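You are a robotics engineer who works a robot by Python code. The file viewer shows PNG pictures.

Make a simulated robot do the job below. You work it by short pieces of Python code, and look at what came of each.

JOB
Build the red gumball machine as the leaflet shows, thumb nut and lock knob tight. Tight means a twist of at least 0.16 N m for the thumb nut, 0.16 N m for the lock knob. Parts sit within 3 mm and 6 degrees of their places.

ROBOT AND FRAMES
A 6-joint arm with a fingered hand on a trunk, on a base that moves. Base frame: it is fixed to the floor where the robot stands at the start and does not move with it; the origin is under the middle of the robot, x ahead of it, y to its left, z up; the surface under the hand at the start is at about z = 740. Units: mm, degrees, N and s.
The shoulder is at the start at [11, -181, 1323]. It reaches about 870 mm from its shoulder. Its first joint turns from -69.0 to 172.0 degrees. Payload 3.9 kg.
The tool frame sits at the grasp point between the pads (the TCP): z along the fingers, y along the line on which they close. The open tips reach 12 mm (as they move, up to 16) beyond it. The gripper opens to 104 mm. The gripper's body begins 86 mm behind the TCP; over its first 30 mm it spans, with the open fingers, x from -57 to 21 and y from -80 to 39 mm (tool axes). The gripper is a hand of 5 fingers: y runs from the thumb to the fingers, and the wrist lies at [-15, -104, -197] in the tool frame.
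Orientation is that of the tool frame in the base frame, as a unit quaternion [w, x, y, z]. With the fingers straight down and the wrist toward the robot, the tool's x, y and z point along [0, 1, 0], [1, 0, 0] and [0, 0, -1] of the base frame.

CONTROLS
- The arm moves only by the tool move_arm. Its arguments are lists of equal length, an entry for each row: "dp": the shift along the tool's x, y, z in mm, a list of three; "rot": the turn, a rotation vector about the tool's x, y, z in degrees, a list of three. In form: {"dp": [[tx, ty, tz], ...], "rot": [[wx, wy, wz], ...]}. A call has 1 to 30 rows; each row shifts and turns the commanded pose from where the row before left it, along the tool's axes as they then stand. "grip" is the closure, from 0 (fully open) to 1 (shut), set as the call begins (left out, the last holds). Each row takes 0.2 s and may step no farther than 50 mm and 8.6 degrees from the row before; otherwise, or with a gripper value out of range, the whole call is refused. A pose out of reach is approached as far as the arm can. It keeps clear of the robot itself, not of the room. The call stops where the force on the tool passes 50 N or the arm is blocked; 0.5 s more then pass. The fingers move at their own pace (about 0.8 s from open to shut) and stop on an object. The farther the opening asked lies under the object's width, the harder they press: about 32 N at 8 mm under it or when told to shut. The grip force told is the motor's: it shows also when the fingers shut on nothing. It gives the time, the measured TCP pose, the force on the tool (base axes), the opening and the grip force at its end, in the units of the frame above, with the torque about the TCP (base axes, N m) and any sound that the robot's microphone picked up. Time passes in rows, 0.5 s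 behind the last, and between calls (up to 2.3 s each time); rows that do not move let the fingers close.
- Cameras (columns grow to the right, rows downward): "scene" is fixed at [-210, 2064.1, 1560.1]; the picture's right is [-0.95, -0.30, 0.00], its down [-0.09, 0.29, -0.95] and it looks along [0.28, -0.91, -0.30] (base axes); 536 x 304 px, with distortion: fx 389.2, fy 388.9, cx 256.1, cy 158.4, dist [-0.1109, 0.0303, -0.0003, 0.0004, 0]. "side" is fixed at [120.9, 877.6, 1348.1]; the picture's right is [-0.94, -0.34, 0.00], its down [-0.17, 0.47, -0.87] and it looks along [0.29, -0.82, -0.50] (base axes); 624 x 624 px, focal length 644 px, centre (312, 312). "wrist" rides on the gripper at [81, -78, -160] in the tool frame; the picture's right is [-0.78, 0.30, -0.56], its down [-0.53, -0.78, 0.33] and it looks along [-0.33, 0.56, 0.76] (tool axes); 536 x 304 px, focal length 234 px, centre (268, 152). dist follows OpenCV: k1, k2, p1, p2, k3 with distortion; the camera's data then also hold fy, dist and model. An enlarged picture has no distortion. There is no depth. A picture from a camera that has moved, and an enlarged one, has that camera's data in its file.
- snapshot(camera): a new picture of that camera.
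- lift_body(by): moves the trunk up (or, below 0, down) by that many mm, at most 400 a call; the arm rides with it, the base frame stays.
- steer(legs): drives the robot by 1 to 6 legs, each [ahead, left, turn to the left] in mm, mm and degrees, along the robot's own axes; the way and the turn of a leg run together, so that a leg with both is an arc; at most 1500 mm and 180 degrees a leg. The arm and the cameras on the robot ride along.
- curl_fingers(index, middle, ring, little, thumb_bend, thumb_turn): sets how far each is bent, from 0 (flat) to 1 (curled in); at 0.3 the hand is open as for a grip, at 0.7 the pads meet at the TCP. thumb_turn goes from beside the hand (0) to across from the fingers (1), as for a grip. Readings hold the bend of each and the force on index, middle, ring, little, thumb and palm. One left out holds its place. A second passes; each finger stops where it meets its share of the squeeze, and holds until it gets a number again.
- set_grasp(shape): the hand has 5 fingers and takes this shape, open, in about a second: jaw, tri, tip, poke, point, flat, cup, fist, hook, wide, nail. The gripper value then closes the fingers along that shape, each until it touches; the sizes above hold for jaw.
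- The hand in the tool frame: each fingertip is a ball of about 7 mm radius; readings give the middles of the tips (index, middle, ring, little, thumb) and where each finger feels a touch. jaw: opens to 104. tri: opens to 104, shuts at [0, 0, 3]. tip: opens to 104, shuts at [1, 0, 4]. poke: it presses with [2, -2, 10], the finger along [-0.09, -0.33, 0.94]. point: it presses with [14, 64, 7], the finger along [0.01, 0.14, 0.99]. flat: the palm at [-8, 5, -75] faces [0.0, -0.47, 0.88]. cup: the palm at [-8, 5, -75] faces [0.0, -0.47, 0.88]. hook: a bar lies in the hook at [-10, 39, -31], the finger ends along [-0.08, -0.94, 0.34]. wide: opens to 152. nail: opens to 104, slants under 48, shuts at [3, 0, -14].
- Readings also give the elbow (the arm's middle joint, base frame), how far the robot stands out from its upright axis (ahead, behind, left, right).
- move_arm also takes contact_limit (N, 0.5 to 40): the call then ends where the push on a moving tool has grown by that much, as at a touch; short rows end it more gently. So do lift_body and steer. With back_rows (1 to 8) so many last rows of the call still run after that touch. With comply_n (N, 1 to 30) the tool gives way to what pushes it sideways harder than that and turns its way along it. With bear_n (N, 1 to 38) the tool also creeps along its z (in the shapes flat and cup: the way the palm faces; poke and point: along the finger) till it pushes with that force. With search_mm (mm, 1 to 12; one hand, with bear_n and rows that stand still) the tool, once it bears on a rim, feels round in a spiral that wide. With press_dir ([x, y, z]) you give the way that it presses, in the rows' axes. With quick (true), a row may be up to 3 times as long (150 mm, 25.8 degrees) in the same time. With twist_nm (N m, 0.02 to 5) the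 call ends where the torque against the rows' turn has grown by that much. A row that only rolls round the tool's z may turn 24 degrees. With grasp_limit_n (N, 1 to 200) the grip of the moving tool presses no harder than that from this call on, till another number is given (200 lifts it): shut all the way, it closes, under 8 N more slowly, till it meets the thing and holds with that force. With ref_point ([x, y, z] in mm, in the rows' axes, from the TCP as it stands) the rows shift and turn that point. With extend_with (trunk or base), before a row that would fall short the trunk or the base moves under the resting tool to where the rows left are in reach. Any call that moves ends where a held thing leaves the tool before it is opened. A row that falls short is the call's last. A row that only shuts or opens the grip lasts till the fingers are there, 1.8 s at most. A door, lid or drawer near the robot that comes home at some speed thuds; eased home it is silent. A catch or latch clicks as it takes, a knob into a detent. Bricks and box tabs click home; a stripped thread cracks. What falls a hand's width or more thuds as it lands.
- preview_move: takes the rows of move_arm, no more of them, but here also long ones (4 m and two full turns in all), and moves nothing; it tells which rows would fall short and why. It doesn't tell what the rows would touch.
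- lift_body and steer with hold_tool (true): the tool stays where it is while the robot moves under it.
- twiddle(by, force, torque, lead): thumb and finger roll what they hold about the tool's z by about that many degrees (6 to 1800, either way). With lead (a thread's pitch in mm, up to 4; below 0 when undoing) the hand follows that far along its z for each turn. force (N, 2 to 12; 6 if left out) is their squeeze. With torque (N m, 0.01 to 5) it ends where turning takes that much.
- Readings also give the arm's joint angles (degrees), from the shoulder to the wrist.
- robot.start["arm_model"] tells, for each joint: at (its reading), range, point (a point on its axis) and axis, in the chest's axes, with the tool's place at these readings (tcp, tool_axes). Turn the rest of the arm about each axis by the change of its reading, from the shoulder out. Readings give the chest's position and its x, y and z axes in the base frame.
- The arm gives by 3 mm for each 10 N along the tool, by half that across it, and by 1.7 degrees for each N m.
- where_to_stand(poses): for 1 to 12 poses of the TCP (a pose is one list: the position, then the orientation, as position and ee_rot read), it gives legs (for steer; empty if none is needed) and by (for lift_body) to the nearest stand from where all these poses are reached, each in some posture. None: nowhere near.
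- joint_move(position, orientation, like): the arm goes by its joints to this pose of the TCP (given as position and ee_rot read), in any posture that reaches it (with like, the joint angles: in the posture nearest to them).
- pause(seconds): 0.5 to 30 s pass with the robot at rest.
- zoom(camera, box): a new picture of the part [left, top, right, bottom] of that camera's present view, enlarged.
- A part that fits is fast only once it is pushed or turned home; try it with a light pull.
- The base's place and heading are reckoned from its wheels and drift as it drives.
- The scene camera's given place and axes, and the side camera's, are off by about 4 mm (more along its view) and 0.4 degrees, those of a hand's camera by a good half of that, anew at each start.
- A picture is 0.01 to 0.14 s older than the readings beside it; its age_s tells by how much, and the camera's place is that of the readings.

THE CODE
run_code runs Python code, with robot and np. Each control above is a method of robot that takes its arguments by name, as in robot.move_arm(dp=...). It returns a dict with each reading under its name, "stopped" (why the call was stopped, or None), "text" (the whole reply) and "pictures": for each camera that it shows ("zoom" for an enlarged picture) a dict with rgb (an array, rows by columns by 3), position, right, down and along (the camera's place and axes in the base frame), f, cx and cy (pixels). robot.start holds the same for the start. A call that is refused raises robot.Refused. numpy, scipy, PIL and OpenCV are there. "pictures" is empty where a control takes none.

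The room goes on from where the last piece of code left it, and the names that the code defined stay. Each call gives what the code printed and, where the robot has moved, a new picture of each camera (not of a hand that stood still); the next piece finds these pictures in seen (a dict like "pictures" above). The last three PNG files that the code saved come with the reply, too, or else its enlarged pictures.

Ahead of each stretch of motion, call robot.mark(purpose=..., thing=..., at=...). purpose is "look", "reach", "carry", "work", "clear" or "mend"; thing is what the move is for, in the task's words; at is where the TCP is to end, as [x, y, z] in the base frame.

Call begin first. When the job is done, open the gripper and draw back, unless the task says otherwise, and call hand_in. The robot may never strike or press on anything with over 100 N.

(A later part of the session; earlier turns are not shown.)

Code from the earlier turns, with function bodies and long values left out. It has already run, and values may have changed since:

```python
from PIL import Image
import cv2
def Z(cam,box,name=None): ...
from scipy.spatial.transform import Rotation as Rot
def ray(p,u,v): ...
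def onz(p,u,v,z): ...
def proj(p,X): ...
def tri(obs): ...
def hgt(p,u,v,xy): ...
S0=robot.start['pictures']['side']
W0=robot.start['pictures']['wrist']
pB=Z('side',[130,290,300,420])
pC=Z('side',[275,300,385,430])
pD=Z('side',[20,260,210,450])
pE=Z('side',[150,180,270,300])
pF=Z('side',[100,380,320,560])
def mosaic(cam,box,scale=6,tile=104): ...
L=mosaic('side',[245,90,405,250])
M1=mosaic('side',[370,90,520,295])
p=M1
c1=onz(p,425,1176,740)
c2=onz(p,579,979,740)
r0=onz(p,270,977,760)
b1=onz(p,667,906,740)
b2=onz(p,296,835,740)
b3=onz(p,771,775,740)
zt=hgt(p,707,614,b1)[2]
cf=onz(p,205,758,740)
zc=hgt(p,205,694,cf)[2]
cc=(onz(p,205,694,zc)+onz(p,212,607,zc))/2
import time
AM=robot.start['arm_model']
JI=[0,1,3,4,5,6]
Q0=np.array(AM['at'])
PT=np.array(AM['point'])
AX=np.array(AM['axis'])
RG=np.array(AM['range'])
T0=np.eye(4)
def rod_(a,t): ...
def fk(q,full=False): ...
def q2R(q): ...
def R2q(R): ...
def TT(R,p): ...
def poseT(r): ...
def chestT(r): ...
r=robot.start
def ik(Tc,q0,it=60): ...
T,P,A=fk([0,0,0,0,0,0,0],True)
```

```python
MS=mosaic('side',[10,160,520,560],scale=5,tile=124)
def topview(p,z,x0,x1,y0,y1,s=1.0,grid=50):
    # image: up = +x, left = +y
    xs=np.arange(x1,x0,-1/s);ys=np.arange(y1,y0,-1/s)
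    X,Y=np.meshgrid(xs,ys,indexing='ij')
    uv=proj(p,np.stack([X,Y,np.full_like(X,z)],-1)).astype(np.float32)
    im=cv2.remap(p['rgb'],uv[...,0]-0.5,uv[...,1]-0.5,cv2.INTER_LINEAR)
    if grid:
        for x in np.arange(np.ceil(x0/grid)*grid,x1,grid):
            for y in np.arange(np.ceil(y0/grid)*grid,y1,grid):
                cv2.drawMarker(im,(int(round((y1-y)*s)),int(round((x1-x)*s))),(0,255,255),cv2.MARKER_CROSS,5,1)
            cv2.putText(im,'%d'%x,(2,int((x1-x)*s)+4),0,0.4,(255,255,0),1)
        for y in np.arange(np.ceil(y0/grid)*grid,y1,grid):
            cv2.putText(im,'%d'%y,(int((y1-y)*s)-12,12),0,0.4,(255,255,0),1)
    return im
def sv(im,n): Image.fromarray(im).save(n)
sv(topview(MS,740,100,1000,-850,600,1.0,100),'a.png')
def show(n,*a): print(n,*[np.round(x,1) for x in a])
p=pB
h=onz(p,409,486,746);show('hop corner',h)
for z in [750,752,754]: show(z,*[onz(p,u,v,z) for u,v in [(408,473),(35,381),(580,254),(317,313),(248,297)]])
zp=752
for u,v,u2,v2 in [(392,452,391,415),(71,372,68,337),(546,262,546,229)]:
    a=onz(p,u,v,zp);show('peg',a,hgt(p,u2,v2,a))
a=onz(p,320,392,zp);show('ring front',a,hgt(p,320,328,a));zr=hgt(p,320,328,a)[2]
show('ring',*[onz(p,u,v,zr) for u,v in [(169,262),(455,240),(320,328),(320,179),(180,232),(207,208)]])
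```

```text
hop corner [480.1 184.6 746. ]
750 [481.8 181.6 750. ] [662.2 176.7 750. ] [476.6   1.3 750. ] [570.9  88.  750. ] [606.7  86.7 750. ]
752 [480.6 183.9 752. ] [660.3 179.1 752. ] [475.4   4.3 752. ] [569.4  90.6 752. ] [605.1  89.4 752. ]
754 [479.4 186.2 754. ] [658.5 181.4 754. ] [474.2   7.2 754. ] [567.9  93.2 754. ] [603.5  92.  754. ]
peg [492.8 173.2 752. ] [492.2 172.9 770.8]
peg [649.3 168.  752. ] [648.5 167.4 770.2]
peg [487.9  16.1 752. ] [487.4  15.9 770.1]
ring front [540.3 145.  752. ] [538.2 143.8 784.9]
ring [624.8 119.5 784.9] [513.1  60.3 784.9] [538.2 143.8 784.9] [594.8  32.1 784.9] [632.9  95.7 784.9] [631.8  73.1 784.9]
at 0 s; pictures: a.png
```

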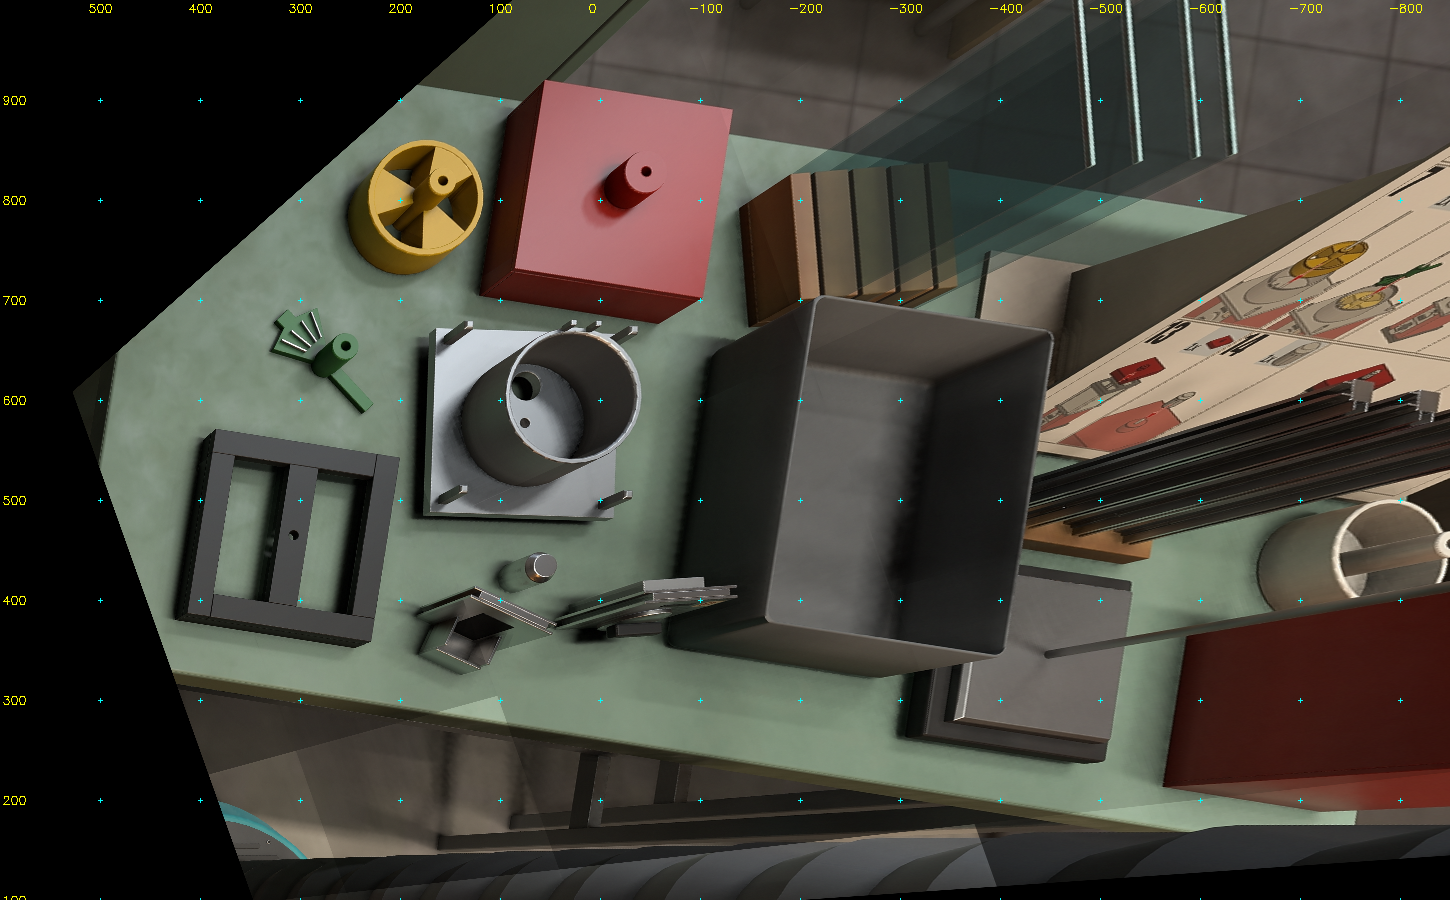

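```python
def Rz(a): return Rot.from_euler('z',a,degrees=True).as_matrix()
def Rx(a): return Rot.from_euler('x',a,degrees=True).as_matrix()
def Ry(a): return Rot.from_euler('y',a,degrees=True).as_matrix()
RD=np.array([[0,1,0],[1,0,0],[0,0,-1.]]).T
def HR(yaw,ty=0,tx=0):
    # yaw: heading of tool y; ty>0: hand leans to tool -x (world-up gets +x in tool); tx>0: hand leans back to tool -y
    return Rz(yaw)@RD@Rx(-tx)@Ry(ty)
print(HR(0,25).T@[0,0,1]*100, HR(0,0,20).T@[0,0,1]*100)
C0=chestT(robot.start)
def chest_at(x=0,y=0,h=0,dz=0):
    C=C0.copy();C[2,3]+=dz
    return TT(Rz(h),[x,y,0])@C
def inlim(q,m=0): return all(RG[i,0]+m<=q[i]<=RG[i,1]-m for i in JI)
def margin(q): return min(min(q[i]-RG[i,0],RG[i,1]-q[i]) for i in JI)
def wrap(q):
    q=q.copy()
    for i in JI: q[i]=(q[i]+180)%360-180
    return q
rng=np.random.default_rng(0)
SEEDS=[np.array([a,b,0,90,c,d,e],float) for a,b in [(15,35),(70,80)] for c,d,e in [(0,-60,0),(90,-60,0),(-90,-60,0),(0,60,0),(-140,80,-150),(140,80,150),(90,60,-90),(-90,60,90)]]
def allik(T,C):
    Tc=np.linalg.inv(C)@T;out=[]
    for s in SEEDS:
        q,e=ik(Tc,s,40)
        if e<0.5:
            q=wrap(q)
            if inlim(q) and not any(np.abs(q-o).max()<2 for o in out): out.append(q)
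    return out
t=time.time()
for z,ty in [(790,25),(1130,25)]:
  for yaw in range(-150,181,30):
    s=allik(TT(HR(yaw,ty),[339,-406,z]),C0)
    print(z,ty,yaw,[np.round(q[JI]).astype(int).tolist() for q in s])
print(time.time()-t)
```

```text
[ 42.3   0.  -90.6] [  0.   34.2 -94. ]
790 25 -150 [[7, 5, 74, -33, -103, 156], [6, 21, 85, 160, 111, -32]]
790 25 -120 [[-6, 6, 88, -38, -84, 134], [-7, 25, 100, 161, 95, -50]]
790 25 -90 [[-18, 13, 97, -30, -63, 115]]
790 25 -60 [[-26, 26, 100, -13, -41, 95]]
790 25 -30 [[-28, 39, 99, 26, -26, 52], [-27, 50, 81, -106, 15, -166]]
790 25 0 [[-20, 50, 91, 84, -35, -12], [-17, 46, 66, -71, 40, 131]]
790 25 30 [[-1, 46, 73, 92, -68, -48], [3, 43, 46, -82, 71, 106]]
790 25 60 [[20, 37, 52, 75, -96, -76], [26, 39, 21, -109, 92, 78]]
790 25 90 []
790 25 120 []
790 25 150 []
790 25 180 []
1130 25 -150 []
1130 25 -120 []
1130 25 -90 []
1130 25 -60 []
1130 25 -30 []
1130 25 0 []
1130 25 30 []
1130 25 60 [[16, 77, 96, 122, -98, -35], [-28, 104, 79, -27, 79, 103], [21, 65, 73, -74, 110, 126]]
1130 25 90 [[-45, 123, 73, -18, 91, 72]]
1130 25 120 [[-49, 134, 72, -24, 97, 50]]
1130 25 150 [[-48, 142, 79, -37, 94, 32]]
1130 25 180 []
5.9765167236328125
at 0 s; pictures: none, as the robot has not moved
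```

```python
def vrod(a,t):
    K=np.array([[0,-a[2],a[1]],[a[2],0,-a[0]],[-a[1],a[0],0]])
    return np.eye(3)+np.sin(t)[:,None,None]*K+(1-np.cos(t))[:,None,None]*(K@K)
def vfk(Q):
    n=len(Q);R=np.tile(np.eye(3),(n,1,1));p=np.zeros((n,3));P=[];A=[]
    for i in JI:
        P.append(R@PT[i]+p);A.append(R@AX[i])
        E=vrod(AX[i],np.radians(Q[:,i]-Q0[i]));p=p+np.einsum('nij,nj->ni',R,PT[i]-E@PT[i]);R=R@E
    return R@T0[:3,:3],R@T0[:3,3]+p,np.stack(P,1),np.stack(A,1)
def vik(Ts,Q,it=30):
    Q=Q.copy();Rt=Ts[:,:3,:3];pt=Ts[:,:3,3];err=np.full(len(Q),1e9);act=np.arange(len(Q))
    for k in range(it):
        R,p,P,A=vfk(Q[act])
        e=np.c_[pt[act]-p,200*Rot.from_matrix(Rt[act]@R.transpose(0,2,1)).as_rotvec()]
        err[act]=np.linalg.norm(e,axis=1)
        J=np.concatenate([np.cross(A,p[:,None]-P),200*A],2)
        d=np.linalg.solve(J@J.transpose(0,2,1)+25*np.eye(6),(J@e[...,None]))[...,0]
        m=np.abs(d).max(1,keepdims=True);d*=np.minimum(1,0.5/np.maximum(m,1e-9))
        Q[np.ix_(act,JI)]+=np.degrees(d)
        act=act[err[act]>0.05]
        if len(act)==0:break
    Q[:,JI]=(Q[:,JI]+180)%360-180
    return Q,err
def vmargin(Q): return np.minimum(Q[:,JI]-RG[JI,0],RG[JI,1]-Q[:,JI]).min(1)
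SEED2=np.array([[a,b,0,80,c,d,e] for a,b in [(20,40),(20,100)] for c,d,e in [(60,-70,0),(-40,-70,60),(-120,70,150),(-30,80,90),(130,70,-120)]],float)
def vall(Ts):
    n=len(Ts);k=len(SEED2)
    Q,e=vik(np.repeat(Ts,k,0),np.tile(SEED2,(n,1)))
    m=np.where(e<0.5,vmargin(Q),-99)
    return Q.reshape(n,k,7),m.reshape(n,k)
def yawmap(pos_list,ty,tx=0,yaws=range(-120,181,15)):
    yaws=list(yaws)
    Ts=np.array([np.linalg.inv(C0)@TT(HR(y,ty,tx),p) for p in pos_list for y in yaws])
    Q,m=vall(Ts)
    neg=np.where(Q[...,5]<0,m,-99).max(1).reshape(len(pos_list),-1);pos=np.where(Q[...,5]>=0,m,-99).max(1).reshape(len(pos_list),-1)
    print(' '*20,' '.join('%4d'%y for y in yaws))
    for p,a,b in zip(pos_list,neg,pos):
        print('%-20s'%str(p),' '.join('%4s'%(('N' if x>4 else '.')+('P' if y>4 else '.')) for x,y in zip(a,b)))
t=time.time()
yawmap([(x,y,1095) for x in (350,450,550,650) for y in (-550,-400,-250,-100,50)],25)
print(time.time()-t)
```

```text
-120 -105  -90  -75  -60  -45  -30  -15    0   15   30   45   60   75   90  105  120  135  150  165  180
(350, -550, 1095)      ..   ..   ..   ..   ..   ..   ..   ..   ..   ..   NP   .P   ..   ..   ..   ..   ..   ..   ..   .P   NP
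(350, -400, 1095)      ..   ..   .P   ..   ..   ..   ..   ..   ..   ..   ..   .P   NP   ..   .P   .P   .P   .P   ..   ..   ..
(350, -250, 1095)      ..   ..   ..   ..   ..   ..   ..   ..   ..   ..   ..   NP   NP   .P   .P   ..   ..   ..   ..   ..   ..
(350, -100, 1095)      ..   ..   ..   ..   ..   ..   ..   ..   .P   NP   ..   ..   ..   ..   ..   ..   ..   ..   ..   ..   ..
(350, 50, 1095)        ..   ..   ..   ..   ..   ..   ..   ..   ..   ..   ..   ..   ..   ..   ..   ..   ..   ..   ..   ..   ..
(450, -550, 1095)      .P   NP   NP   ..   ..   ..   ..   .P   NP   NP   N.   ..   ..   ..   ..   ..   ..   ..   ..   ..   ..
(450, -400, 1095)      ..   ..   ..   NP   NP   ..   ..   ..   .P   NP   NP   NP   ..   ..   ..   ..   ..   ..   ..   ..   ..
(450, -250, 1095)      ..   ..   ..   N.   N.   NP   NP   NP   NP   NP   NP   NP   .P   ..   ..   ..   ..   ..   ..   ..   ..
(450, -100, 1095)      ..   ..   ..   ..   ..   .P   ..   .P   .P   .P   ..   .P   ..   ..   ..   ..   ..   ..   ..   ..   ..
(450, 50, 1095)        ..   ..   ..   ..   ..   ..   ..   ..   ..   ..   ..   .P   ..   ..   ..   ..   ..   ..   ..   ..   ..
(550, -550, 1095)      N.   N.   NP   NP   NP   NP   NP   NP   N.   ..   ..   ..   ..   ..   ..   ..   ..   ..   ..   ..   ..
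(550, -400, 1095)      N.   N.   N.   N.   NP   NP   NP   NP   NP   NP   NP   N.   ..   ..   ..   ..   ..   ..   ..   ..   ..
(550, -250, 1095)      ..   N.   N.   N.   N.   N.   NP   NP   N.   N.   NP   NP   .P   ..   ..   ..   ..   ..   ..   ..   ..
(550, -100, 1095)      ..   ..   ..   ..   .P   ..   ..   N.   NP   N.   NP   NP   .P   ..   ..   ..   ..   ..   ..   ..   ..
(550, 50, 1095)        ..   ..   ..   ..   ..   ..   ..   ..   ..   ..   ..   NP   NP   NP   ..   ..   ..   ..   ..   ..   ..
(650, -550, 1095)      ..   NP   N.   N.   NP   NP   N.   ..   ..   ..   ..   ..   ..   ..   ..   ..   ..   ..   ..   ..   ..
(650, -400, 1095)      NP   NP   N.   N.   N.   NP   NP   N.   NP   ..   ..   ..   ..   ..   ..   ..   ..   ..   ..   ..   ..
(650, -250, 1095)      N.   NP   NP   NP   N.   N.   NP   NP   N.   NP   NP   ..   ..   ..   ..   ..   ..   ..   ..   ..   ..
(650, -100, 1095)      ..   .P   .P   .P   .P   ..   N.   N.   N.   N.   NP   N.   ..   ..   ..   ..   ..   ..   ..   ..   ..
(650, 50, 1095)        ..   ..   ..   ..   ..   ..   ..   ..   ..   ..   NP   N.   ..   ..   ..   ..   ..   ..   ..   ..   ..
0.9697525501251221
at 0 s; pictures: none, as the robot has not moved
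```

```python
MH=mosaic('side',[300,0,470,160],scale=5,tile=124)
Th=poseT(robot.start)
def planeview(p,T,a0,a1,b0,b1,s=3,grid=20,axes=(1,2),off=0):
    A,B=np.meshgrid(np.arange(a0,a1,1/s),np.arange(b0,b1,1/s))
    X=np.full(A.shape+(3,),float(off));X[...,axes[0]]=A;X[...,axes[1]]=B
    uv=proj(p,X@T[:3,:3].T+T[:3,3]).astype(np.float32)
    im=cv2.remap(p['rgb'],uv[...,0]-0.5,uv[...,1]-0.5,cv2.INTER_LINEAR)
    if grid:
        for a in np.arange(np.ceil(a0/grid)*grid,a1,grid):
            for b in np.arange(np.ceil(b0/grid)*grid,b1,grid):
                cv2.drawMarker(im,(int(round((a-a0)*s)),int(round((b-b0)*s))),(0,255,255),cv2.MARKER_CROSS,5,1)
            cv2.putText(im,'%d'%a,(int((a-a0)*s)-12,12),0,0.4,(255,255,0),1)
        for b in np.arange(np.ceil(b0/grid)*grid,b1,grid):
            cv2.putText(im,'%d'%b,(2,int((b-b0)*s)+4),0,0.4,(255,255,0),1)
    return im
im=planeview(MH,Th,-180,100,-260,30,3,20,off=3)
sv(np.clip(255*(im/255.)**0.7,0,255).astype(np.uint8),'a.png')
Z('wrist',[200,90,400,304],'b.png')
p=pD
a=onz(p,140,433,740);show('wheel front',a,hgt(p,140,400,a));zw=hgt(p,140,400,a)[2]
w=[onz(p,u,v,zw) for u,v in [(38,365),(278,312),(140,400),(175,273)]];show('w',*w);cw=(w[0]+w[1])/2;show('c',cw,np.linalg.norm(w[0]-w[1]),hgt(p,151,309,cw),53/p['f']*((cw-p['position'])@p['along']),18/p['f']*((cw-p['position'])@p['along']))
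a=onz(p,318,544,740);show('brush hub front',a,hgt(p,316,507,a));zb=hgt(p,316,507,a)[2]
show('b',onz(p,316,488,zb),*[onz(p,u,v,743) for u,v in [(459,480),(464,493),(169,548),(172,569),(206,509),(222,590)]],60/p['f']*((a-p['position'])@p['along']),22/p['f']*((a-p['position'])@p['along']))
a=onz(p,384,313,740);show('lid',a,hgt(p,381,270,a));zl=hgt(p,381,270,a)[2]
l=[onz(p,u,v,zl) for u,v in [(381,270),(122,184),(353,52),(594,121)]];show('l',*l);cl=np.mean(l,0);show('c',cl,hgt(p,360,128,cl),74/p['f']*((cl-p['position'])@p['along']))
p=pF
a=onz(p,374,524,740);show('frame',a,hgt(p,373,500,a));zf=hgt(p,373,500,a)[2]
show('f',*[onz(p,u,v,zf) for u,v in [(373,500),(36,345),(281,123),(588,234),(321,286),(188,258),(222,222),(461,319),(428,356)]])
p=pC
a=onz(p,168,399,740);show('knob',a,hgt(p,168,348,a),hgt(p,166,313,onz(p,167,375,740)),90/p['f']*((a-p['position'])@p['along']))
a=onz(p,175,571,740);show('chute',a,hgt(p,175,457,a));zc=hgt(p,175,457,a)[2]
show('ch',*[onz(p,u,v,zc) for u,v in [(175,457),(364,342),(341,331),(150,440),(172,435),(186,443)]])
a=onz(p,352,332,740);show('coin',a,hgt(p,358,186,a));zc=hgt(p,358,186,a)[2]
show('co',*[onz(p,u,v,zc) for u,v in [(358,186),(414,67),(384,62),(324,183),(334,172),(356,172)]])
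p=pE
a=onz(p,106,529,740);show('rack',a,hgt(p,99,462,a));zk=hgt(p,99,462,a)[2]
ss=[onz(p,u,v,zk) for u,v in [(124,439),(163,402),(200,366),(236,332),(420,474),(500,361)]];show('slots',*ss)
for (u,v),s in zip([(60,167),(102,134),(151,97),(181,73)],ss): show('pane',hgt(p,u,v,s))
```

```text
wheel front [757.3 246.9 740. ] [755.  244.5 758.2]
w [819.9 237.4 758.2] [738.3 159.7 758.2] [755.  244.5 758.2] [809.9 146.8 758.2]
c [779.1 198.5 758.2] 112.7 [779.9 199.4 775.6] 26.1 8.8
brush hub front [630.8 287.6 740. ] [629.2 286.3 760.1]
b [636.9 275.  760.1] [593.7 230.6 743. ] [586.5 238.  743. ] [688.2 314.7 743. ] [678.  325.8 743. ] [689.7 286.8 743. ] [649.3 330.  743. ] 26.5 9.7
lid [705.2 120.  740. ] [703.7 118.8 765.9]
l [703.7 118.8 765.9] [885.5  91.1 765.9] [857.7 -88.7 765.9] [676.9 -59.4 765.9]
c [781.   15.4 765.9] [781.5  15.8 781. ] 41.5
frame [381.  424.3 740. ] [380.6 424.1 754.1]
f [380.6 424.1 754.1] [560.4 396.2 754.1] [533.5 217.1 754.1] [352.9 244.3 754.1] [457.7 319.6 754.1] [525.9 323.7 754.1] [523.5 295.7 754.1] [387.8 317.5 754.1] [392.5 343.6 754.1]
knob [417.  101.7 740. ] [416.8 101.6 760.6] [422.2  89.2 765.1] 29.8
chute [384.  183.9 740. ] [383.7 183.8 783.5]
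ch [383.7 183.8 783.5] [348.2 108.1 783.5] [356.8 104.8 783.5] [393.7 178.5 783.5] [388.3 173.9 783.5] [382.9 176.2 783.5]
coin [371.3  44.6 740. ] [370.5  44.3 799. ]
co [370.5  44.3 799. ] [375.5 -37.6 799. ] [386.5 -37.4 799. ] [381.7  46.3 799. ] [380.7  38.7 799. ] [373.8  36.2 799. ]
rack [ 791.9 -138.1  740. ] [ 791.5 -138.4  769.4]
slots [ 792.8 -159.9  769.4] [ 795.5 -195.7  769.4] [ 798.6 -231.9  769.4] [ 801.3 -267.8  769.4] [ 668.3 -170.9  769.4] [ 683.3 -278.2  769.4]
pane [ 802.6 -153.4  885. ]
pane [ 805.5 -189.3  885.2]
pane [ 805.5 -227.6  887.1]
pane [ 811.4 -261.6  885. ]
at 0 s; pictures: a.png, b.png
```

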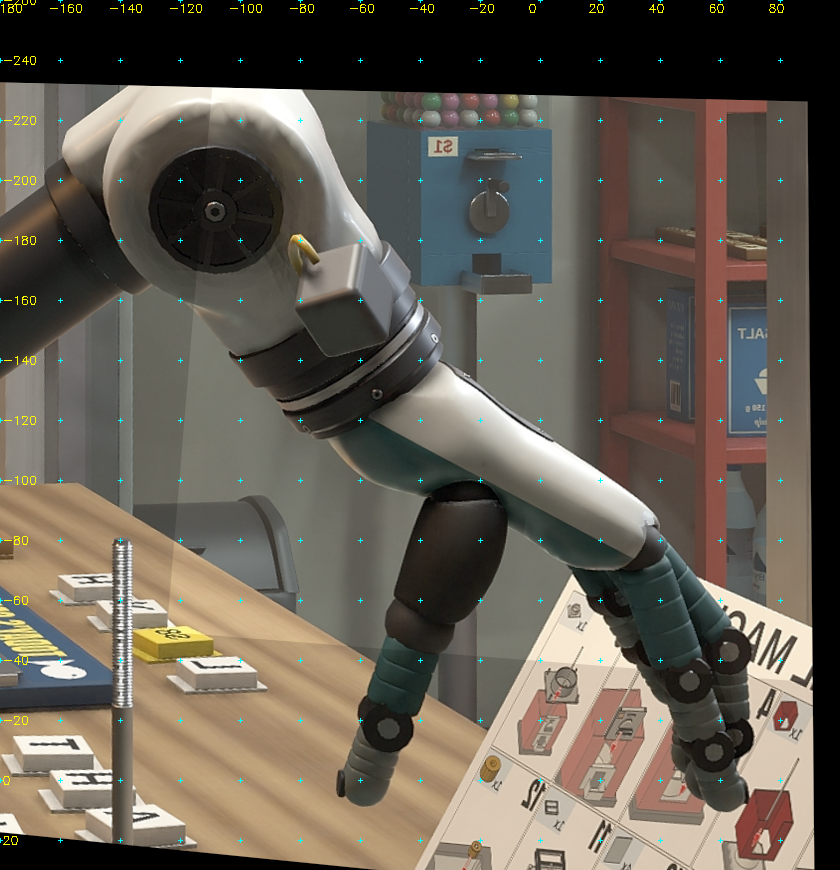

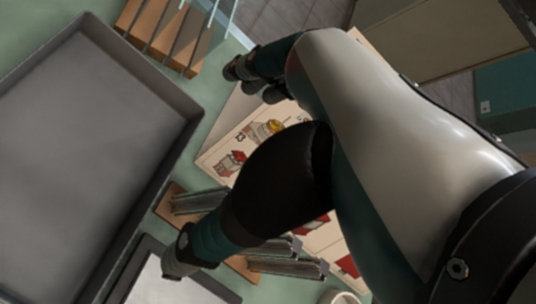

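```python
Y=range(-135,151,15)
print('body top, tx15');yawmap([(x,y,1125) for x in (450,550,650) for y in (-500,-400,-300,-200,-100,0)],0,15,Y)
print('body low (trunk 0), tx15');yawmap([(x,y,805) for x in (350,450,550) for y in (-500,-400,-300,-200,-100)],0,15,Y)
print('body low (trunk -120), tx15');yawmap([(x,y,925) for x in (350,450,550) for y in (-500,-400,-300,-200,-100)],0,15,Y)
```

```text
body top, tx15
                     -135 -120 -105  -90  -75  -60  -45  -30  -15    0   15   30   45   60   75   90  105  120  135  150
(450, -500, 1125)      ..   ..   ..   ..   N.   NP   NP   ..   ..   ..   ..   ..   NP   NP   ..   ..   ..   ..   ..   ..
(450, -400, 1125)      ..   ..   ..   ..   N.   N.   NP   NP   ..   ..   ..   ..   NP   NP   NP   NP   ..   ..   ..   ..
(450, -300, 1125)      ..   ..   ..   ..   N.   N.   N.   N.   NP   NP   NP   .P   NP   NP   NP   .P   .P   ..   ..   ..
(450, -200, 1125)      ..   ..   ..   ..   ..   ..   ..   ..   ..   NP   NP   N.   NP   NP   NP   NP   ..   ..   ..   ..
(450, -100, 1125)      ..   ..   ..   ..   ..   ..   ..   ..   ..   ..   ..   ..   .P   NP   .P   ..   ..   ..   ..   ..
(450, 0, 1125)         ..   ..   ..   ..   ..   ..   ..   ..   ..   ..   ..   ..   .P   .P   .P   ..   ..   ..   ..   ..
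(550, -500, 1125)      ..   N.   N.   NP   N.   N.   NP   NP   NP   NP   NP   NP   NP   ..   ..   ..   ..   ..   ..   ..
(550, -400, 1125)      ..   ..   ..   N.   N.   N.   N.   NP   NP   NP   NP   NP   NP   NP   .P   ..   ..   ..   ..   ..
(550, -300, 1125)      ..   ..   ..   N.   N.   NP   N.   N.   NP   N.   N.   NP   NP   NP   NP   ..   ..   ..   ..   ..
(550, -200, 1125)      ..   ..   ..   ..   .P   .P   .P   .P   N.   N.   N.   NP   NP   NP   NP   ..   ..   ..   ..   ..
(550, -100, 1125)      ..   ..   ..   ..   ..   ..   ..   ..   ..   ..   ..   NP   NP   NP   NP   .P   ..   ..   ..   ..
(550, 0, 1125)         ..   ..   ..   ..   ..   ..   ..   ..   ..   ..   ..   ..   .P   NP   NP   .P   .P   ..   ..   ..
(650, -500, 1125)      ..   ..   ..   ..   NP   N.   N.   N.   N.   NP   NP   ..   ..   ..   ..   ..   ..   ..   ..   ..
(650, -400, 1125)      ..   ..   ..   NP   NP   NP   N.   N.   N.   NP   NP   NP   N.   ..   ..   ..   ..   ..   ..   ..
(650, -300, 1125)      ..   ..   ..   NP   NP   NP   NP   N.   N.   N.   NP   NP   NP   NP   ..   ..   ..   ..   ..   ..
(650, -200, 1125)      ..   ..   ..   .P   NP   NP   NP   NP   N.   N.   NP   NP   NP   NP   N.   ..   ..   ..   ..   ..
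(650, -100, 1125)      ..   ..   ..   ..   ..   ..   .P   .P   ..   ..   N.   NP   NP   NP   NP   ..   ..   ..   ..   ..
(650, 0, 1125)         ..   ..   ..   ..   ..   ..   ..   ..   ..   ..   ..   ..   NP   NP   NP   ..   ..   ..   ..   ..
body low (trunk 0), tx15
                     -135 -120 -105  -90  -75  -60  -45  -30  -15    0   15   30   45   60   75   90  105  120  135  150
(350, -500, 805)       NP   NP   NP   N.   N.   N.   N.   N.   NP   NP   NP   NP   NP   N.   ..   ..   ..   ..   ..   ..
(350, -400, 805)       ..   N.   NP   NP   NP   NP   N.   N.   N.   NP   NP   NP   NP   NP   NP   NP   ..   ..   ..   ..
(350, -300, 805)       ..   N.   NP   NP   NP   NP   NP   N.   N.   N.   NP   NP   NP   NP   NP   NP   NP   ..   ..   ..
(350, -200, 805)       ..   ..   .P   .P   .P   .P   .P   NP   N.   N.   NP   NP   NP   NP   NP   NP   NP   .P   ..   ..
(350, -100, 805)       ..   ..   ..   ..   ..   ..   ..   ..   .P   ..   .P   NP   NP   NP   NP   NP   NP   .P   ..   ..
(450, -500, 805)       ..   .P   NP   NP   NP   N.   N.   N.   NP   NP   NP   NP   ..   ..   ..   ..   ..   ..   ..   ..
(450, -400, 805)       ..   NP   NP   NP   NP   NP   N.   N.   NP   NP   NP   NP   NP   NP   ..   ..   ..   ..   ..   ..
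(450, -300, 805)       .P   NP   NP   NP   NP   NP   NP   N.   N.   N.   NP   NP   NP   NP   NP   N.   ..   ..   ..   ..
(450, -200, 805)       ..   N.   NP   NP   NP   NP   NP   NP   N.   N.   NP   NP   NP   NP   NP   NP   NP   ..   ..   ..
(450, -100, 805)       ..   ..   ..   ..   ..   ..   ..   .P   .P   ..   NP   NP   NP   NP   NP   NP   NP   N.   ..   ..
(550, -500, 805)       ..   ..   ..   ..   NP   NP   N.   N.   NP   NP   ..   ..   ..   ..   ..   ..   ..   ..   ..   ..
(550, -400, 805)       ..   ..   ..   .P   NP   NP   N.   N.   N.   NP   NP   NP   ..   ..   ..   ..   ..   ..   ..   ..
(550, -300, 805)       ..   ..   ..   NP   NP   NP   NP   N.   N.   NP   NP   NP   NP   N.   ..   ..   ..   ..   ..   ..
(550, -200, 805)       ..   ..   ..   .P   NP   NP   NP   NP   N.   N.   NP   NP   NP   NP   N.   ..   ..   ..   ..   ..
(550, -100, 805)       ..   ..   ..   ..   .P   ..   .P   .P   .P   N.   NP   NP   NP   NP   NP   ..   ..   ..   ..   ..
body low (trunk -120), tx15
                     -135 -120 -105  -90  -75  -60  -45  -30  -15    0   15   30   45   60   75   90  105  120  135  150
(350, -500, 925)       ..   ..   N.   N.   N.   N.   N.   ..   ..   ..   ..   ..   NP   NP   NP   ..   ..   ..   ..   ..
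(350, -400, 925)       ..   ..   N.   N.   N.   N.   N.   N.   N.   ..   ..   ..   NP   NP   NP   NP   ..   ..   ..   ..
(350, -300, 925)       ..   ..   N.   NP   NP   NP   N.   N.   N.   N.   N.   NP   NP   NP   NP   NP   NP   ..   ..   ..
(350, -200, 925)       ..   ..   ..   ..   ..   ..   .P   .P   ..   N.   NP   NP   NP   NP   NP   NP   NP   ..   ..   ..
(350, -100, 925)       ..   ..   ..   ..   ..   ..   ..   ..   ..   ..   ..   .P   NP   NP   NP   NP   .P   ..   ..   ..
(450, -500, 925)       N.   N.   NP   N.   N.   N.   N.   NP   NP   NP   NP   NP   NP   N.   ..   ..   ..   ..   ..   ..
(450, -400, 925)       ..   ..   N.   NP   NP   N.   N.   N.   NP   N.   NP   NP   NP   NP   NP   .P   ..   ..   ..   ..
(450, -300, 925)       ..   ..   N.   NP   NP   NP   N.   N.   N.   NP   NP   NP   NP   NP   NP   NP   ..   ..   ..   ..
(450, -200, 925)       ..   ..   ..   .P   .P   .P   .P   .P   N.   N.   N.   NP   NP   NP   NP   NP   .P   ..   ..   ..
(450, -100, 925)       ..   ..   ..   ..   ..   ..   ..   ..   ..   ..   ..   NP   NP   NP   NP   NP   .P   ..   ..   ..
(550, -500, 925)       ..   ..   NP   NP   NP   N.   N.   NP   N.   NP   NP   NP   ..   ..   ..   ..   ..   ..   ..   ..
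(550, -400, 925)       ..   ..   NP   NP   NP   NP   N.   N.   NP   NP   NP   NP   NP   N.   ..   ..   ..   ..   ..   ..
(550, -300, 925)       ..   ..   NP   NP   NP   NP   NP   N.   N.   N.   NP   NP   NP   NP   NP   ..   ..   ..   ..   ..
(550, -200, 925)       ..   ..   N.   NP   NP   NP   NP   NP   N.   N.   NP   NP   NP   NP   NP   NP   ..   ..   ..   ..
(550, -100, 925)       ..   ..   ..   ..   ..   ..   ..   .P   .P   ..   N.   NP   NP   NP   NP   NP   N.   ..   ..   ..
at 0 s; pictures: none, as the robot has not moved
```

```python
pS=Z('scene',[225,105,315,156],'a.png')
pS2=Z('scene',[215,140,305,191],'b.png')
pS3=Z('scene',[270,60,400,200],'c.png')
```

```text
at 0 s; pictures: a.png, b.png, c.png
```

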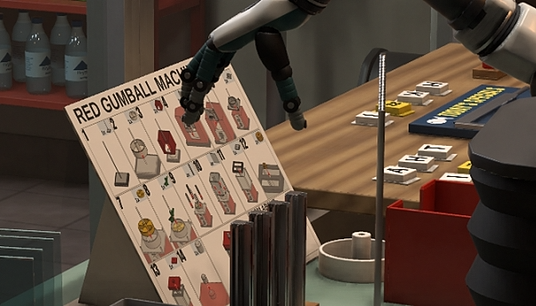

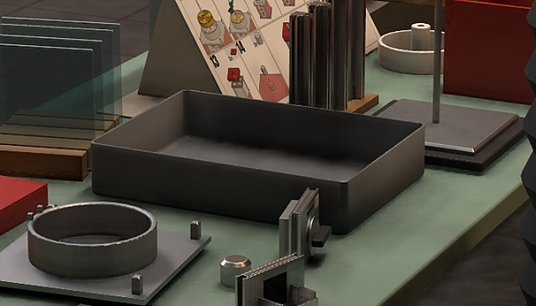

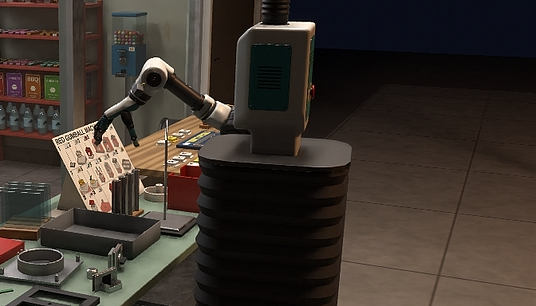

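```python
print('leaf TL',tri([(L,36,226),(pS,67,107)]))
print('rod top',tri([(M1,349,62),(pS,383,54)]))
print('leaf BR',onz(L,838,652,741), 'leaf left bottom', onz(W0,249,205,741))
print('leaf bottom pt',onz(L,500,915,741))
pP=Z('side',[330,165,395,260])
pW2=Z('wrist',[180,152,400,304])
print('post4 top',tri([(pP,385,63),(pW2,366,255)]));print('post3 top',tri([(pP,321,104),(pW2,328,222)]))
print('holder corner',onz(pP,455,462,740),hgt(pP,455,430,onz(pP,455,462,740)))
for u,v in [(191,192),(256,148),(321,104),(385,63)]: print(onz(pP,u,v,890))
print('tray',[onz(S0,u,v,740) for u,v in [(367,335),(409,288),(229,297)]],hgt(S0,367,307,onz(S0,367,335,740)))
print('column',tri([(S0,506,176),(pS3,199,152)]))
print([onz(pS3,u,v,1110) for u,v in [(199,152),(232,166),(340,167),(351,150),(215,136)]])
```

```text
leaf TL (array([ 684.9, -340.6, 1010. ]), [array([ 7.1, 18.1]), array([-1.9, -5.3])])
rod top (array([ 363.7, -545.1, 1049.2]), [array([-3.6, 11.1]), array([ 1. , -3.2])])
leaf BR [ 495.2 -765.4  741. ] leaf left bottom [ 554.8 -361.4  741. ]
leaf bottom pt [ 547.1 -434.5  741. ]
post4 top (array([ 460.1, -496.1,  893.9]), [array([6.5, 0.6]), array([-0. , -3.1])])
post3 top (array([ 469.8, -449.7,  892.7]), [array([6.5, 1.1]), array([ 0.2, -3. ])])
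holder corner [ 435.3 -521.5  740. ] [ 436.  -521.3  752.5]
[ 489.8 -359.9  890. ]
[ 482.2 -407.4  890. ]
[ 474.2 -457.6  890. ]
[ 465.2 -507.4  890. ]
tray [array([355. , -73.5, 740. ]), array([ 322.6, -275.6,  740. ]), array([ 649.1, -119.1,  740. ])] [357.4 -72.9 797.2]
column (array([ 157.2,    6.5, 1076.7]), [array([-0.5,  0.6]), array([ 0.3, -0.3])])
[array([ 131.8,  151.7, 1110. ]), array([  36.9,  264.2, 1110. ]), array([-191.2,  202.2, 1110. ]), array([-211.1,   22.4, 1110. ]), array([ 126. ,  -39.2, 1110. ])]
at 0 s; pictures: 072_zoom.png, 073_zoom.png
```

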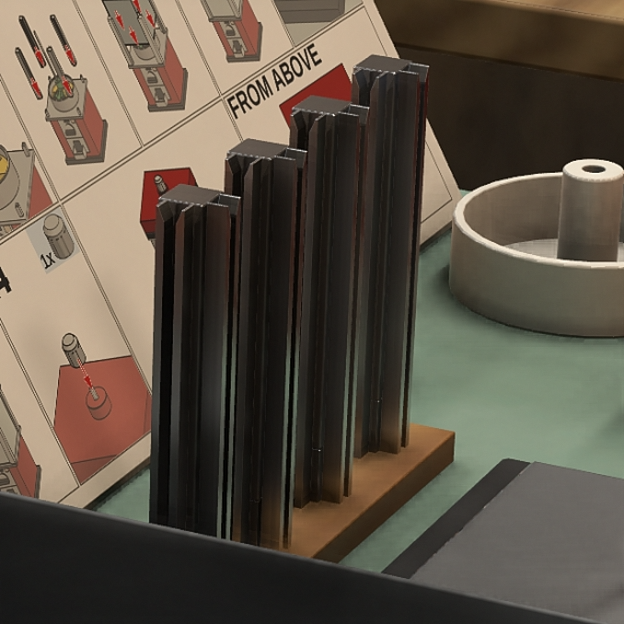

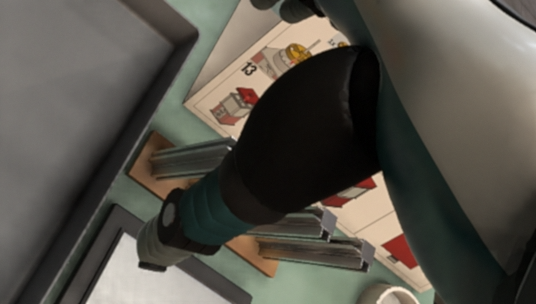

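```python
from scipy.spatial.transform import Slerp
AL=-8.7
EX=Rz(AL)[:,0];EY=Rz(AL)[:,1];EZ=np.array([0,0,1.])
OB={}
def box(n,c,sz,z0,z1,yaw=AL): OB[n]=(np.array([c[0],c[1],(z0+z1)/2.]),Rz(yaw),np.array([sz[0]/2,sz[1]/2,(z1-z0)/2.]))
ROD=np.array([339.,-406.,1082.])
box('table',(265+300*EX[0]-130*EY[0],300*EX[1]-130*EY[1]),(610,1290),700,740)
box('tray',(486,-197),(305,212),740,798)
box('base',ROD,(180,180),740,758);box('rod',ROD,(8,8),740,1082)
box('body',(277,-655),(160,160),740,860);box('cup',(430,-712),(100,100),740,768)
for i,c in enumerate([(486,-352),(478,-400),(470,-448),(462,-496)]): box('post%d'%i,c,(26,26),740,896)
box('holder',(472,-424),(46,205),740,753)
a=np.degrees(np.arctan2(130,270));OB['leaflet']=(np.array([525+65*EX[0]+3,-563+65*EX[1],875.]),Rz(AL)@Ry(a),np.array([5,206,151.]))
box('panes',(738,-212),(142,125),740,887,yaw=5);box('lid',(781,15),(184,184),740,766);box('lidboss',(781,15),(42,42),740,781)
box('hopper',(568,92),(180,180),740,753,yaw=-1.6);box('ring',(568,92),(110,110),740,786,yaw=-1.6)
box('wheel',(779,198),(105,105),740,759);box('brush',(637,275),(130,30),740,760,yaw=43);box('frame',(457,320),(183,183),740,754)
box('knob',(422,89),(30,30),740,766);box('chute',(355,150),(45,84),740,784,yaw=-25);box('coin',(378,3),(42,84),740,799,yaw=4)
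def seg(a,b,ra,rb,n): return [np.r_[np.array(a)+(np.array(b)-a)*t,ra+(rb-ra)*t] for t in np.linspace(0,1,n)]
def handS(w=104,shape='jaw'):
    y=w/2+7;S=[]
    S+=seg([13,30,-76],[6 if shape!='tip' else 3,y,3],11,7,8)
    if shape=='tip':
        for x in (-9,-28,-47): S+=seg([x,30,-76],[x,20,-30],11,10,4)+seg([x,20,-30],[x,-8,-35],10,8,3)
    else:
        y2=y if shape!='tri' else 59
        S+=seg([-8,33,-76],[-10,18+0.8*y,-35],11,9,5)+seg([-10,18+0.8*y,-35],[-11,y,4],9,7,5)
        S+=seg([-27,30,-80],[-28,15+0.8*y2,-37],11,9,5)+seg([-28,15+0.8*y2,-37],[-28,y2,0],9,7,4)+seg([-47,22,-86],[-43,y2,-15],11,7,7)
    S+=seg([8,-22,-92],[4,-20-0.33*y,-52],15,12,4)+seg([4,-20-0.33*y,-52],[0,-y,2],11,7,6)
    for x in (-44,-27,-10,7): S+=seg([x*0.8-3,-42,-114],[x,25,-84],16,13,6)
    S+=[np.r_[-15,-60,-137,35],np.r_[-15,-80,-165,36],np.r_[-15,-104,-197,46],np.r_[81,-80,-163,22],np.r_[50,-78,-160,12]]
    return np.array(S)
def boxdist(X,o):
    c,R,h=o;d=np.abs((X-c)@R)-h
    return np.linalg.norm(np.maximum(d,0),axis=-1)+np.minimum(d.max(-1),0)
def armS(Q,C):
    R,p,P,A=vfk(Q);P=P@C[:3,:3].T+C[:3,3]
    fw=P[:,3]+np.einsum('ni,ni->n',P[:,4]-P[:,3],A[:,3]@C[:3,:3].T)[:,None]*(A[:,3]@C[:3,:3].T)
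    pts=[P[:,1]+(P[:,2]-P[:,1])*t for t in (0.4,0.6,0.8,1)]+[P[:,2]+(P[:,3]-P[:,2])*t for t in (0.5,1)]+[P[:,3]+(fw-P[:,3])*t for t in (0.25,0.5,0.75,1)]
    return np.stack(pts,1),np.array([55,55,58,65,55,50,42,42,42,46.])
def clear(Ts,Q,C,hs,held=None,skip=(),skipheld=None):
    Ts=np.array(Ts);X=np.einsum('nij,kj->nki',Ts[:,:3,:3],hs[:,:3])+Ts[:,None,:3,3];r=hs[:,3]
    res={}
    if Q is not None: Xa,ra=armS(Q,C)
    if held is not None: Xh=np.einsum('nij,kj->nki',Ts[:,:3,:3],held[:,:3])+Ts[:,None,:3,3]
    for n,o in OB.items():
        if n not in skip:
            d=boxdist(X,o)-r;res['h:'+n]=(d.min(),int(d.min(1).argmin()))
        if Q is not None:
            d=boxdist(Xa,o)-ra;res['a:'+n]=(d.min(),int(d.min(1).argmin()))
        if held is not None and n not in (skip if skipheld is None else skipheld):
            d=boxdist(Xh,o)-held[:,3];res['p:'+n]=(d.min(),int(d.min(1).argmin()))
    return sorted([(round(float(v[0]),1),k,v[1]) for k,v in res.items()])
def track(Ts,q0,C):
    Ci=np.linalg.inv(C);Q=[];q=np.array(q0,float);E=[]
    for T in Ts:
        q,e=ik(Ci@T,q,25);Q.append(q.copy());E.append(e)
    return np.array(Q),np.array(E)
def lin(A,B,n):
    rv=Rot.from_matrix(B[:3,:3]@A[:3,:3].T).as_rotvec()
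    return [TT(Rot.from_rotvec(rv*t).as_matrix()@A[:3,:3],A[:3,3]+(B[:3,3]-A[:3,3])*t) for t in np.linspace(0,1,n+1)[1:]]
NSEED=np.array([[a,b,0,80,c,d,e] for a,b in [(20,40),(20,100)] for c,d,e in [(70,-70,-20),(-30,-70,80)]],float)
def nsol(Ts_chest):
    n=len(Ts_chest);k=len(NSEED)
    Q,e=vik(np.repeat(Ts_chest,k,0),np.tile(NSEED,(n,1)))
    m=np.where((e<0.5)&(Q[:,5]<-8),np.minimum(vmargin(Q),Q[:,3]-22),-99).reshape(n,k);j=m.argmax(1)
    return Q.reshape(n,k,7)[np.arange(n),j],m.max(1)
def search(groups,stations):
    # groups: dict name -> list of alternatives, each a list of poses; returns margins
    Ci=np.array([np.linalg.inv(chest_at(*s)) for s in stations]);out={}
    for g,alts in groups.items():
        M=[]
        for al in alts:
            Ts=(Ci[:,None]@np.array(al)[None]).reshape(-1,4,4)
            Q,m=nsol(Ts);M.append(m.reshape(len(stations),-1).min(1))
        out[g]=np.array(M).T
    return out
st=[(x,y,h,30) for x in (-250,-175,-100,-50) for y in (-450,-375,-300,-225) for h in (-20,-10,0,10,20)]
yw=[-60,-40,-20,0,20,40,60]
G={'cuppick':[[TT(HR(y,25),[430,-712,z]) for z in (781,900)] for y in yw],
   'cupplace':[[TT(HR(y,25),[339,-406,z]) for z in (800,960,1135)] for y in yw],
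   'bodypick':[[TT(HR(81.3,0,15),[266,-733,z]) for z in (805,900)]]}
t=time.time();o=search(G,st);print(time.time()-t)
sc=np.minimum(np.minimum(o['cuppick'].max(1),o['cupplace'].max(1)),o['bodypick'][:,0])
for i in np.argsort(-sc)[:14]: print(st[i],o['cuppick'][i].round(),o['cupplace'][i].round(),o['bodypick'][i].round())
```

```text
3.1668481826782227
(-175, -375, 20, 30) [ 36.  38.  36.  13. -99. -99. -99.] [-5.  1. 10.  9. 14. 16.  8.] [27.]
(-250, -450, 20, 30) [  9.  14.  10. -99. -99. -99. -99.] [ -3.   0.   7.  17.  15.  13. -99.] [18.]
(-50, -300, 10, 30) [ 43.  44.  44.  35. -99. -99. -99.] [-39. -12.  -4.  -6.  -1.   5.  14.] [24.]
(-100, -300, 10, 30) [ 42.  43.  38.  10. -99. -99. -99.] [-19.  -8.   4.   6.   7.  16.   6.] [13.]
(-175, -375, 10, 30) [ 26.  29.  25. -99. -99. -99. -99.] [-18. -13.  -2.   9.   6.   4.  -2.] [16.]
(-175, -450, 20, 30) [ 39.  42.  43.  34. -99. -99. -99.] [-16. -13.  -5.   8.   7.   6.   2.] [38.]
(-100, -300, 20, 30) [ 39.  31.  30.  24. -99. -99. -99.] [ -4.   2.  -4. -99. -99. -99.  20.] [6.]
(-175, -450, 10, 30) [ 29.  34.  34.  20. -99. -99. -99.] [-27. -25. -18.  -6.   5.   3.  -2.] [34.]
(-175, -450, 0, 30) [ 15.  21.  20. -99. -99. -99. -99.] [-38. -37. -29. -18.  -8.   0. -99.] [22.]
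(-100, -375, 10, 30) [ 39.  44.  49.  38. -99. -99. -99.] [-41. -33. -18.  -0.  -3.  -1.  -5.] [37.]
(-50, -300, 0, 30) [ 40.  45.  43.  24. -99. -99. -99.] [-72. -38. -16.  -6.  -5.  -2.  -9.] [21.]
(-50, -375, 10, 30) [ 39.  38.  40.  46.  35. -99. -99.] [-99. -68. -33. -11.  -3.  -5.  -6.] [20.]
(-100, -375, 0, 30) [ 30.  35.  41.  26. -99. -99. -99.] [-99. -50. -32. -15.  -4.  -9. -13.] [25.]
(-100, -450, 20, 30) [ 39.  38.  39.  43.  43.  18. -99.] [-40. -38. -25.  -8.  -2.  -1.  -2.] [-6.]
at 0 s; pictures: none, as the robot has not moved
```

```python
q0=np.array(robot.start['joint angles'])
hs=handS()
def jpath(qa,qb,C,n=40):
    Q=qa+(qb-qa)*np.linspace(0,1,n)[:,None];R,p,_,_=vfk(Q)
    Ts=np.array([C@TT(a,b) for a,b in zip(R,p)]);return Q,Ts
def devline(Ts):
    P=Ts[:,:3,3];a,b=P[0],P[-1];t=np.clip((P-a)@(b-a)/((b-a)@(b-a)+1e-9),0,1)
    return np.linalg.norm(P-a-t[:,None]*(b-a),axis=1).max(),min(a[2],b[2])-P[:,2].min()
res=[]
for x in (480,540,600,660):
  for y in (-200,-280,-360,-440):
    for z in (1100,1150):
      for yaw in (-60,-40,-20,0):
        T=TT(HR(yaw,25),[x,y,z]);Q,m=nsol((np.linalg.inv(C0)@T)[None])
        if m[0]<8: continue
        Qp,Ts=jpath(q0,Q[0],C0);d,s=devline(Ts)
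        res.append((round(d),round(s),x,y,z,yaw,Q[0][JI].round().tolist(),clear(Ts,Qp,C0,hs)[0]))
for r_ in sorted(res)[:15]:print(r_)
```

```text
(86, 0, 480, -200, 1150, -20, [-30.0, 137.0, 130.0, 16.0, -24.0, 156.0], (83.2, 'a:rod', 0))
(164, 0, 540, -360, 1150, -40, [-30.0, 126.0, 115.0, 41.0, -27.0, 134.0], (83.2, 'a:rod', 0))
(171, 0, 480, -280, 1150, -40, [-26.0, 126.0, 133.0, 33.0, -42.0, 146.0], (83.2, 'a:rod', 0))
(179, 0, 540, -440, 1150, -60, [-30.0, 124.0, 112.0, 48.0, -39.0, 139.0], (83.2, 'a:rod', 0))
(184, 0, 540, -440, 1150, -40, [-27.0, 117.0, 107.0, 55.0, -25.0, 110.0], (83.2, 'a:rod', 0))
(206, 0, 480, -360, 1100, -60, [-34.0, 121.0, 129.0, 31.0, -53.0, 157.0], (83.2, 'a:rod', 0))
(230, 0, 480, -360, 1150, -60, [-24.0, 120.0, 131.0, 41.0, -55.0, 148.0], (83.2, 'a:rod', 0))
(324, 0, 660, -200, 1150, -60, [50.0, -11.0, 78.0, -31.0, -90.0, 64.0], (66.4, 'a:rod', 10))
(326, 0, 480, -360, 1150, -20, [11.0, 67.0, 122.0, 60.0, -71.0, 60.0], (83.2, 'a:rod', 0))
(330, 0, 660, -280, 1150, -60, [51.0, -0.0, 79.0, -21.0, -90.0, 61.0], (59.7, 'a:rod', 13))
(331, 0, 600, -200, 1150, -60, [43.0, -14.0, 94.0, -35.0, -96.0, 58.0], (75.5, 'a:rod', 6))
(332, 0, 480, -360, 1150, 0, [19.0, 64.0, 112.0, 78.0, -74.0, 31.0], (83.2, 'a:rod', 0))
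(338, 0, 660, -200, 1100, -60, [45.0, -11.0, 77.0, -32.0, -84.0, 66.0], (67.7, 'a:rod', 8))
(340, 0, 600, -280, 1150, -60, [43.0, -0.0, 96.0, -21.0, -99.0, 58.0], (70.2, 'a:rod', 12))
(343, 0, 480, -440, 1150, 0, [20.0, 71.0, 99.0, 89.0, -71.0, 18.0], (82.7, 'a:rod', 2))
at 0 s; pictures: none, as the robot has not moved
```

```python
SA=(-175,-375,20,30);CA=chest_at(*SA);C1=chest_at(0,0,0,30)
Tcup=TT(HR(-20,25),[415,-700,990])
qc,m=nsol((np.linalg.inv(CA)@Tcup)[None]);qc=qc[0];print(qc,m)
for y in (-20,0,20):
  for z in (800,960,1135):
    print(y,z,nsol((np.linalg.inv(CA)@TT(HR(y,25),[339,-406,z]))[None]))
res=[]
for k in range(3000):
    qm=np.array([rng.uniform(-20,30),rng.uniform(30,80),0,rng.uniform(80,130),rng.uniform(-90,40),rng.uniform(-40,-12),rng.uniform(-90,30)])
    Q1,T1=jpath(q0,qm,C1,14)
    if T1[-1,2,3]<1170: continue
    d1,s1=devline(T1)
    if d1>170 or s1>20: continue
    Q2,T2=jpath(qm,qc,CA,14);d2,s2=devline(T2)
    if d2>170 or s2>30: continue
    ln=np.linalg.norm(np.diff(T1[:,:3,3],axis=0),axis=1).sum()+np.linalg.norm(np.diff(T2[:,:3,3],axis=0),axis=1).sum()
    res.append((round(ln),round(d1),round(d2),qm.round().tolist(),T1[-1,:3,3].round().tolist(),clear(T1,Q1,C1,hs)[0],clear(T2,Q2,CA,hs)[0]))
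for r_ in sorted(res)[:10]:print(r_)
```

```text
[-21.7  70.    0.  101.6  38.5 -34.2  77.6] [42.4]
-20 800 (array([[ -1.6,  -4.4,   0. ,  85.4, -16.1, -41.1,  54.6]]), array([18.6]))
-20 960 (array([[  1.6,  -7.4,   0. , 113.7, -13.6, -71.5,  44.9]]), array([15.6]))
-20 1135 (array([[  22.4,  -10.1,    0. ,  127.4,  -17.4, -105. ,   37.2]]), array([10.]))
0 800 (array([[  0. ,   2.8,   0. ,  88. ,  11.9, -45. ,  24.4]]), array([25.8]))
0 960 (array([[  2.3,   4.4,   0. , 115.1,  10.1, -73.8,  31.1]]), array([27.4]))
0 1135 (array([[-37.4, 134.6,   0. , 128. ,   4.3, -27.1, 162.5]]), array([9.5]))
20 800 (array([[  4.7,   9.6,   0. ,  85. ,  35.3, -52.9,  -1.2]]), array([32.6]))
20 960 (array([[  5.6,  14.7,   0. , 111.9,  32.7, -75.9,  16.5]]), array([32.1]))
20 1135 (array([[  21.7,   22. ,    0. ,  126.7,   41.2, -100.5,   33.7]]), array([14.5]))
(603, 95, 62, [-19.0, 59.0, 0.0, 108.0, -90.0, -16.0, 7.0], [488.0, -367.0, 1187.0], (0.7, 'h:rod', 13), (103.4, 'h:rod', 0))
(614, 59, 74, [-18.0, 73.0, 0.0, 99.0, -87.0, -14.0, 3.0], [522.0, -441.0, 1205.0], (55.7, 'a:rod', 10), (119.7, 'h:leaflet', 11))
(641, 99, 59, [-12.0, 61.0, 0.0, 101.0, -84.0, -13.0, 19.0], [523.0, -429.0, 1200.0], (24.6, 'h:rod', 13), (120.2, 'h:leaflet', 11))
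(665, 58, 114, [-18.0, 70.0, 0.0, 102.0, -80.0, -15.0, -88.0], [511.0, -372.0, 1217.0], (43.9, 'a:rod', 11), (121.2, 'h:leaflet', 12))
(667, 54, 84, [-17.0, 79.0, 0.0, 100.0, -85.0, -15.0, -7.0], [529.0, -423.0, 1251.0], (79.6, 'a:rod', 9), (120.4, 'h:leaflet', 12))
(669, 90, 68, [-13.0, 62.0, 0.0, 94.0, -79.0, -17.0, -13.0], [519.0, -489.0, 1191.0], (24.6, 'a:rod', 10), (117.1, 'h:leaflet', 11))
(675, 98, 76, [-16.0, 60.0, 0.0, 104.0, -83.0, -20.0, -29.0], [500.0, -406.0, 1220.0], (16.6, 'a:rod', 12), (121.3, 'h:body', 13))
(681, 56, 64, [-16.0, 76.0, 0.0, 87.0, -78.0, -13.0, -10.0], [530.0, -544.0, 1207.0], (61.7, 'h:rod', 9), (114.2, 'h:leaflet', 10))
(698, 74, 108, [-16.0, 69.0, 0.0, 109.0, -80.0, -13.0, -77.0], [502.0, -325.0, 1250.0], (53.6, 'a:rod', 13), (121.3, 'h:body', 13))
(700, 68, 31, [-17.0, 77.0, 0.0, 82.0, -65.0, -12.0, 26.0], [513.0, -618.0, 1171.0], (57.7, 'a:rod', 7), (109.6, 'h:leaflet', 10))
at 0 s; pictures: none, as the robot has not moved
```

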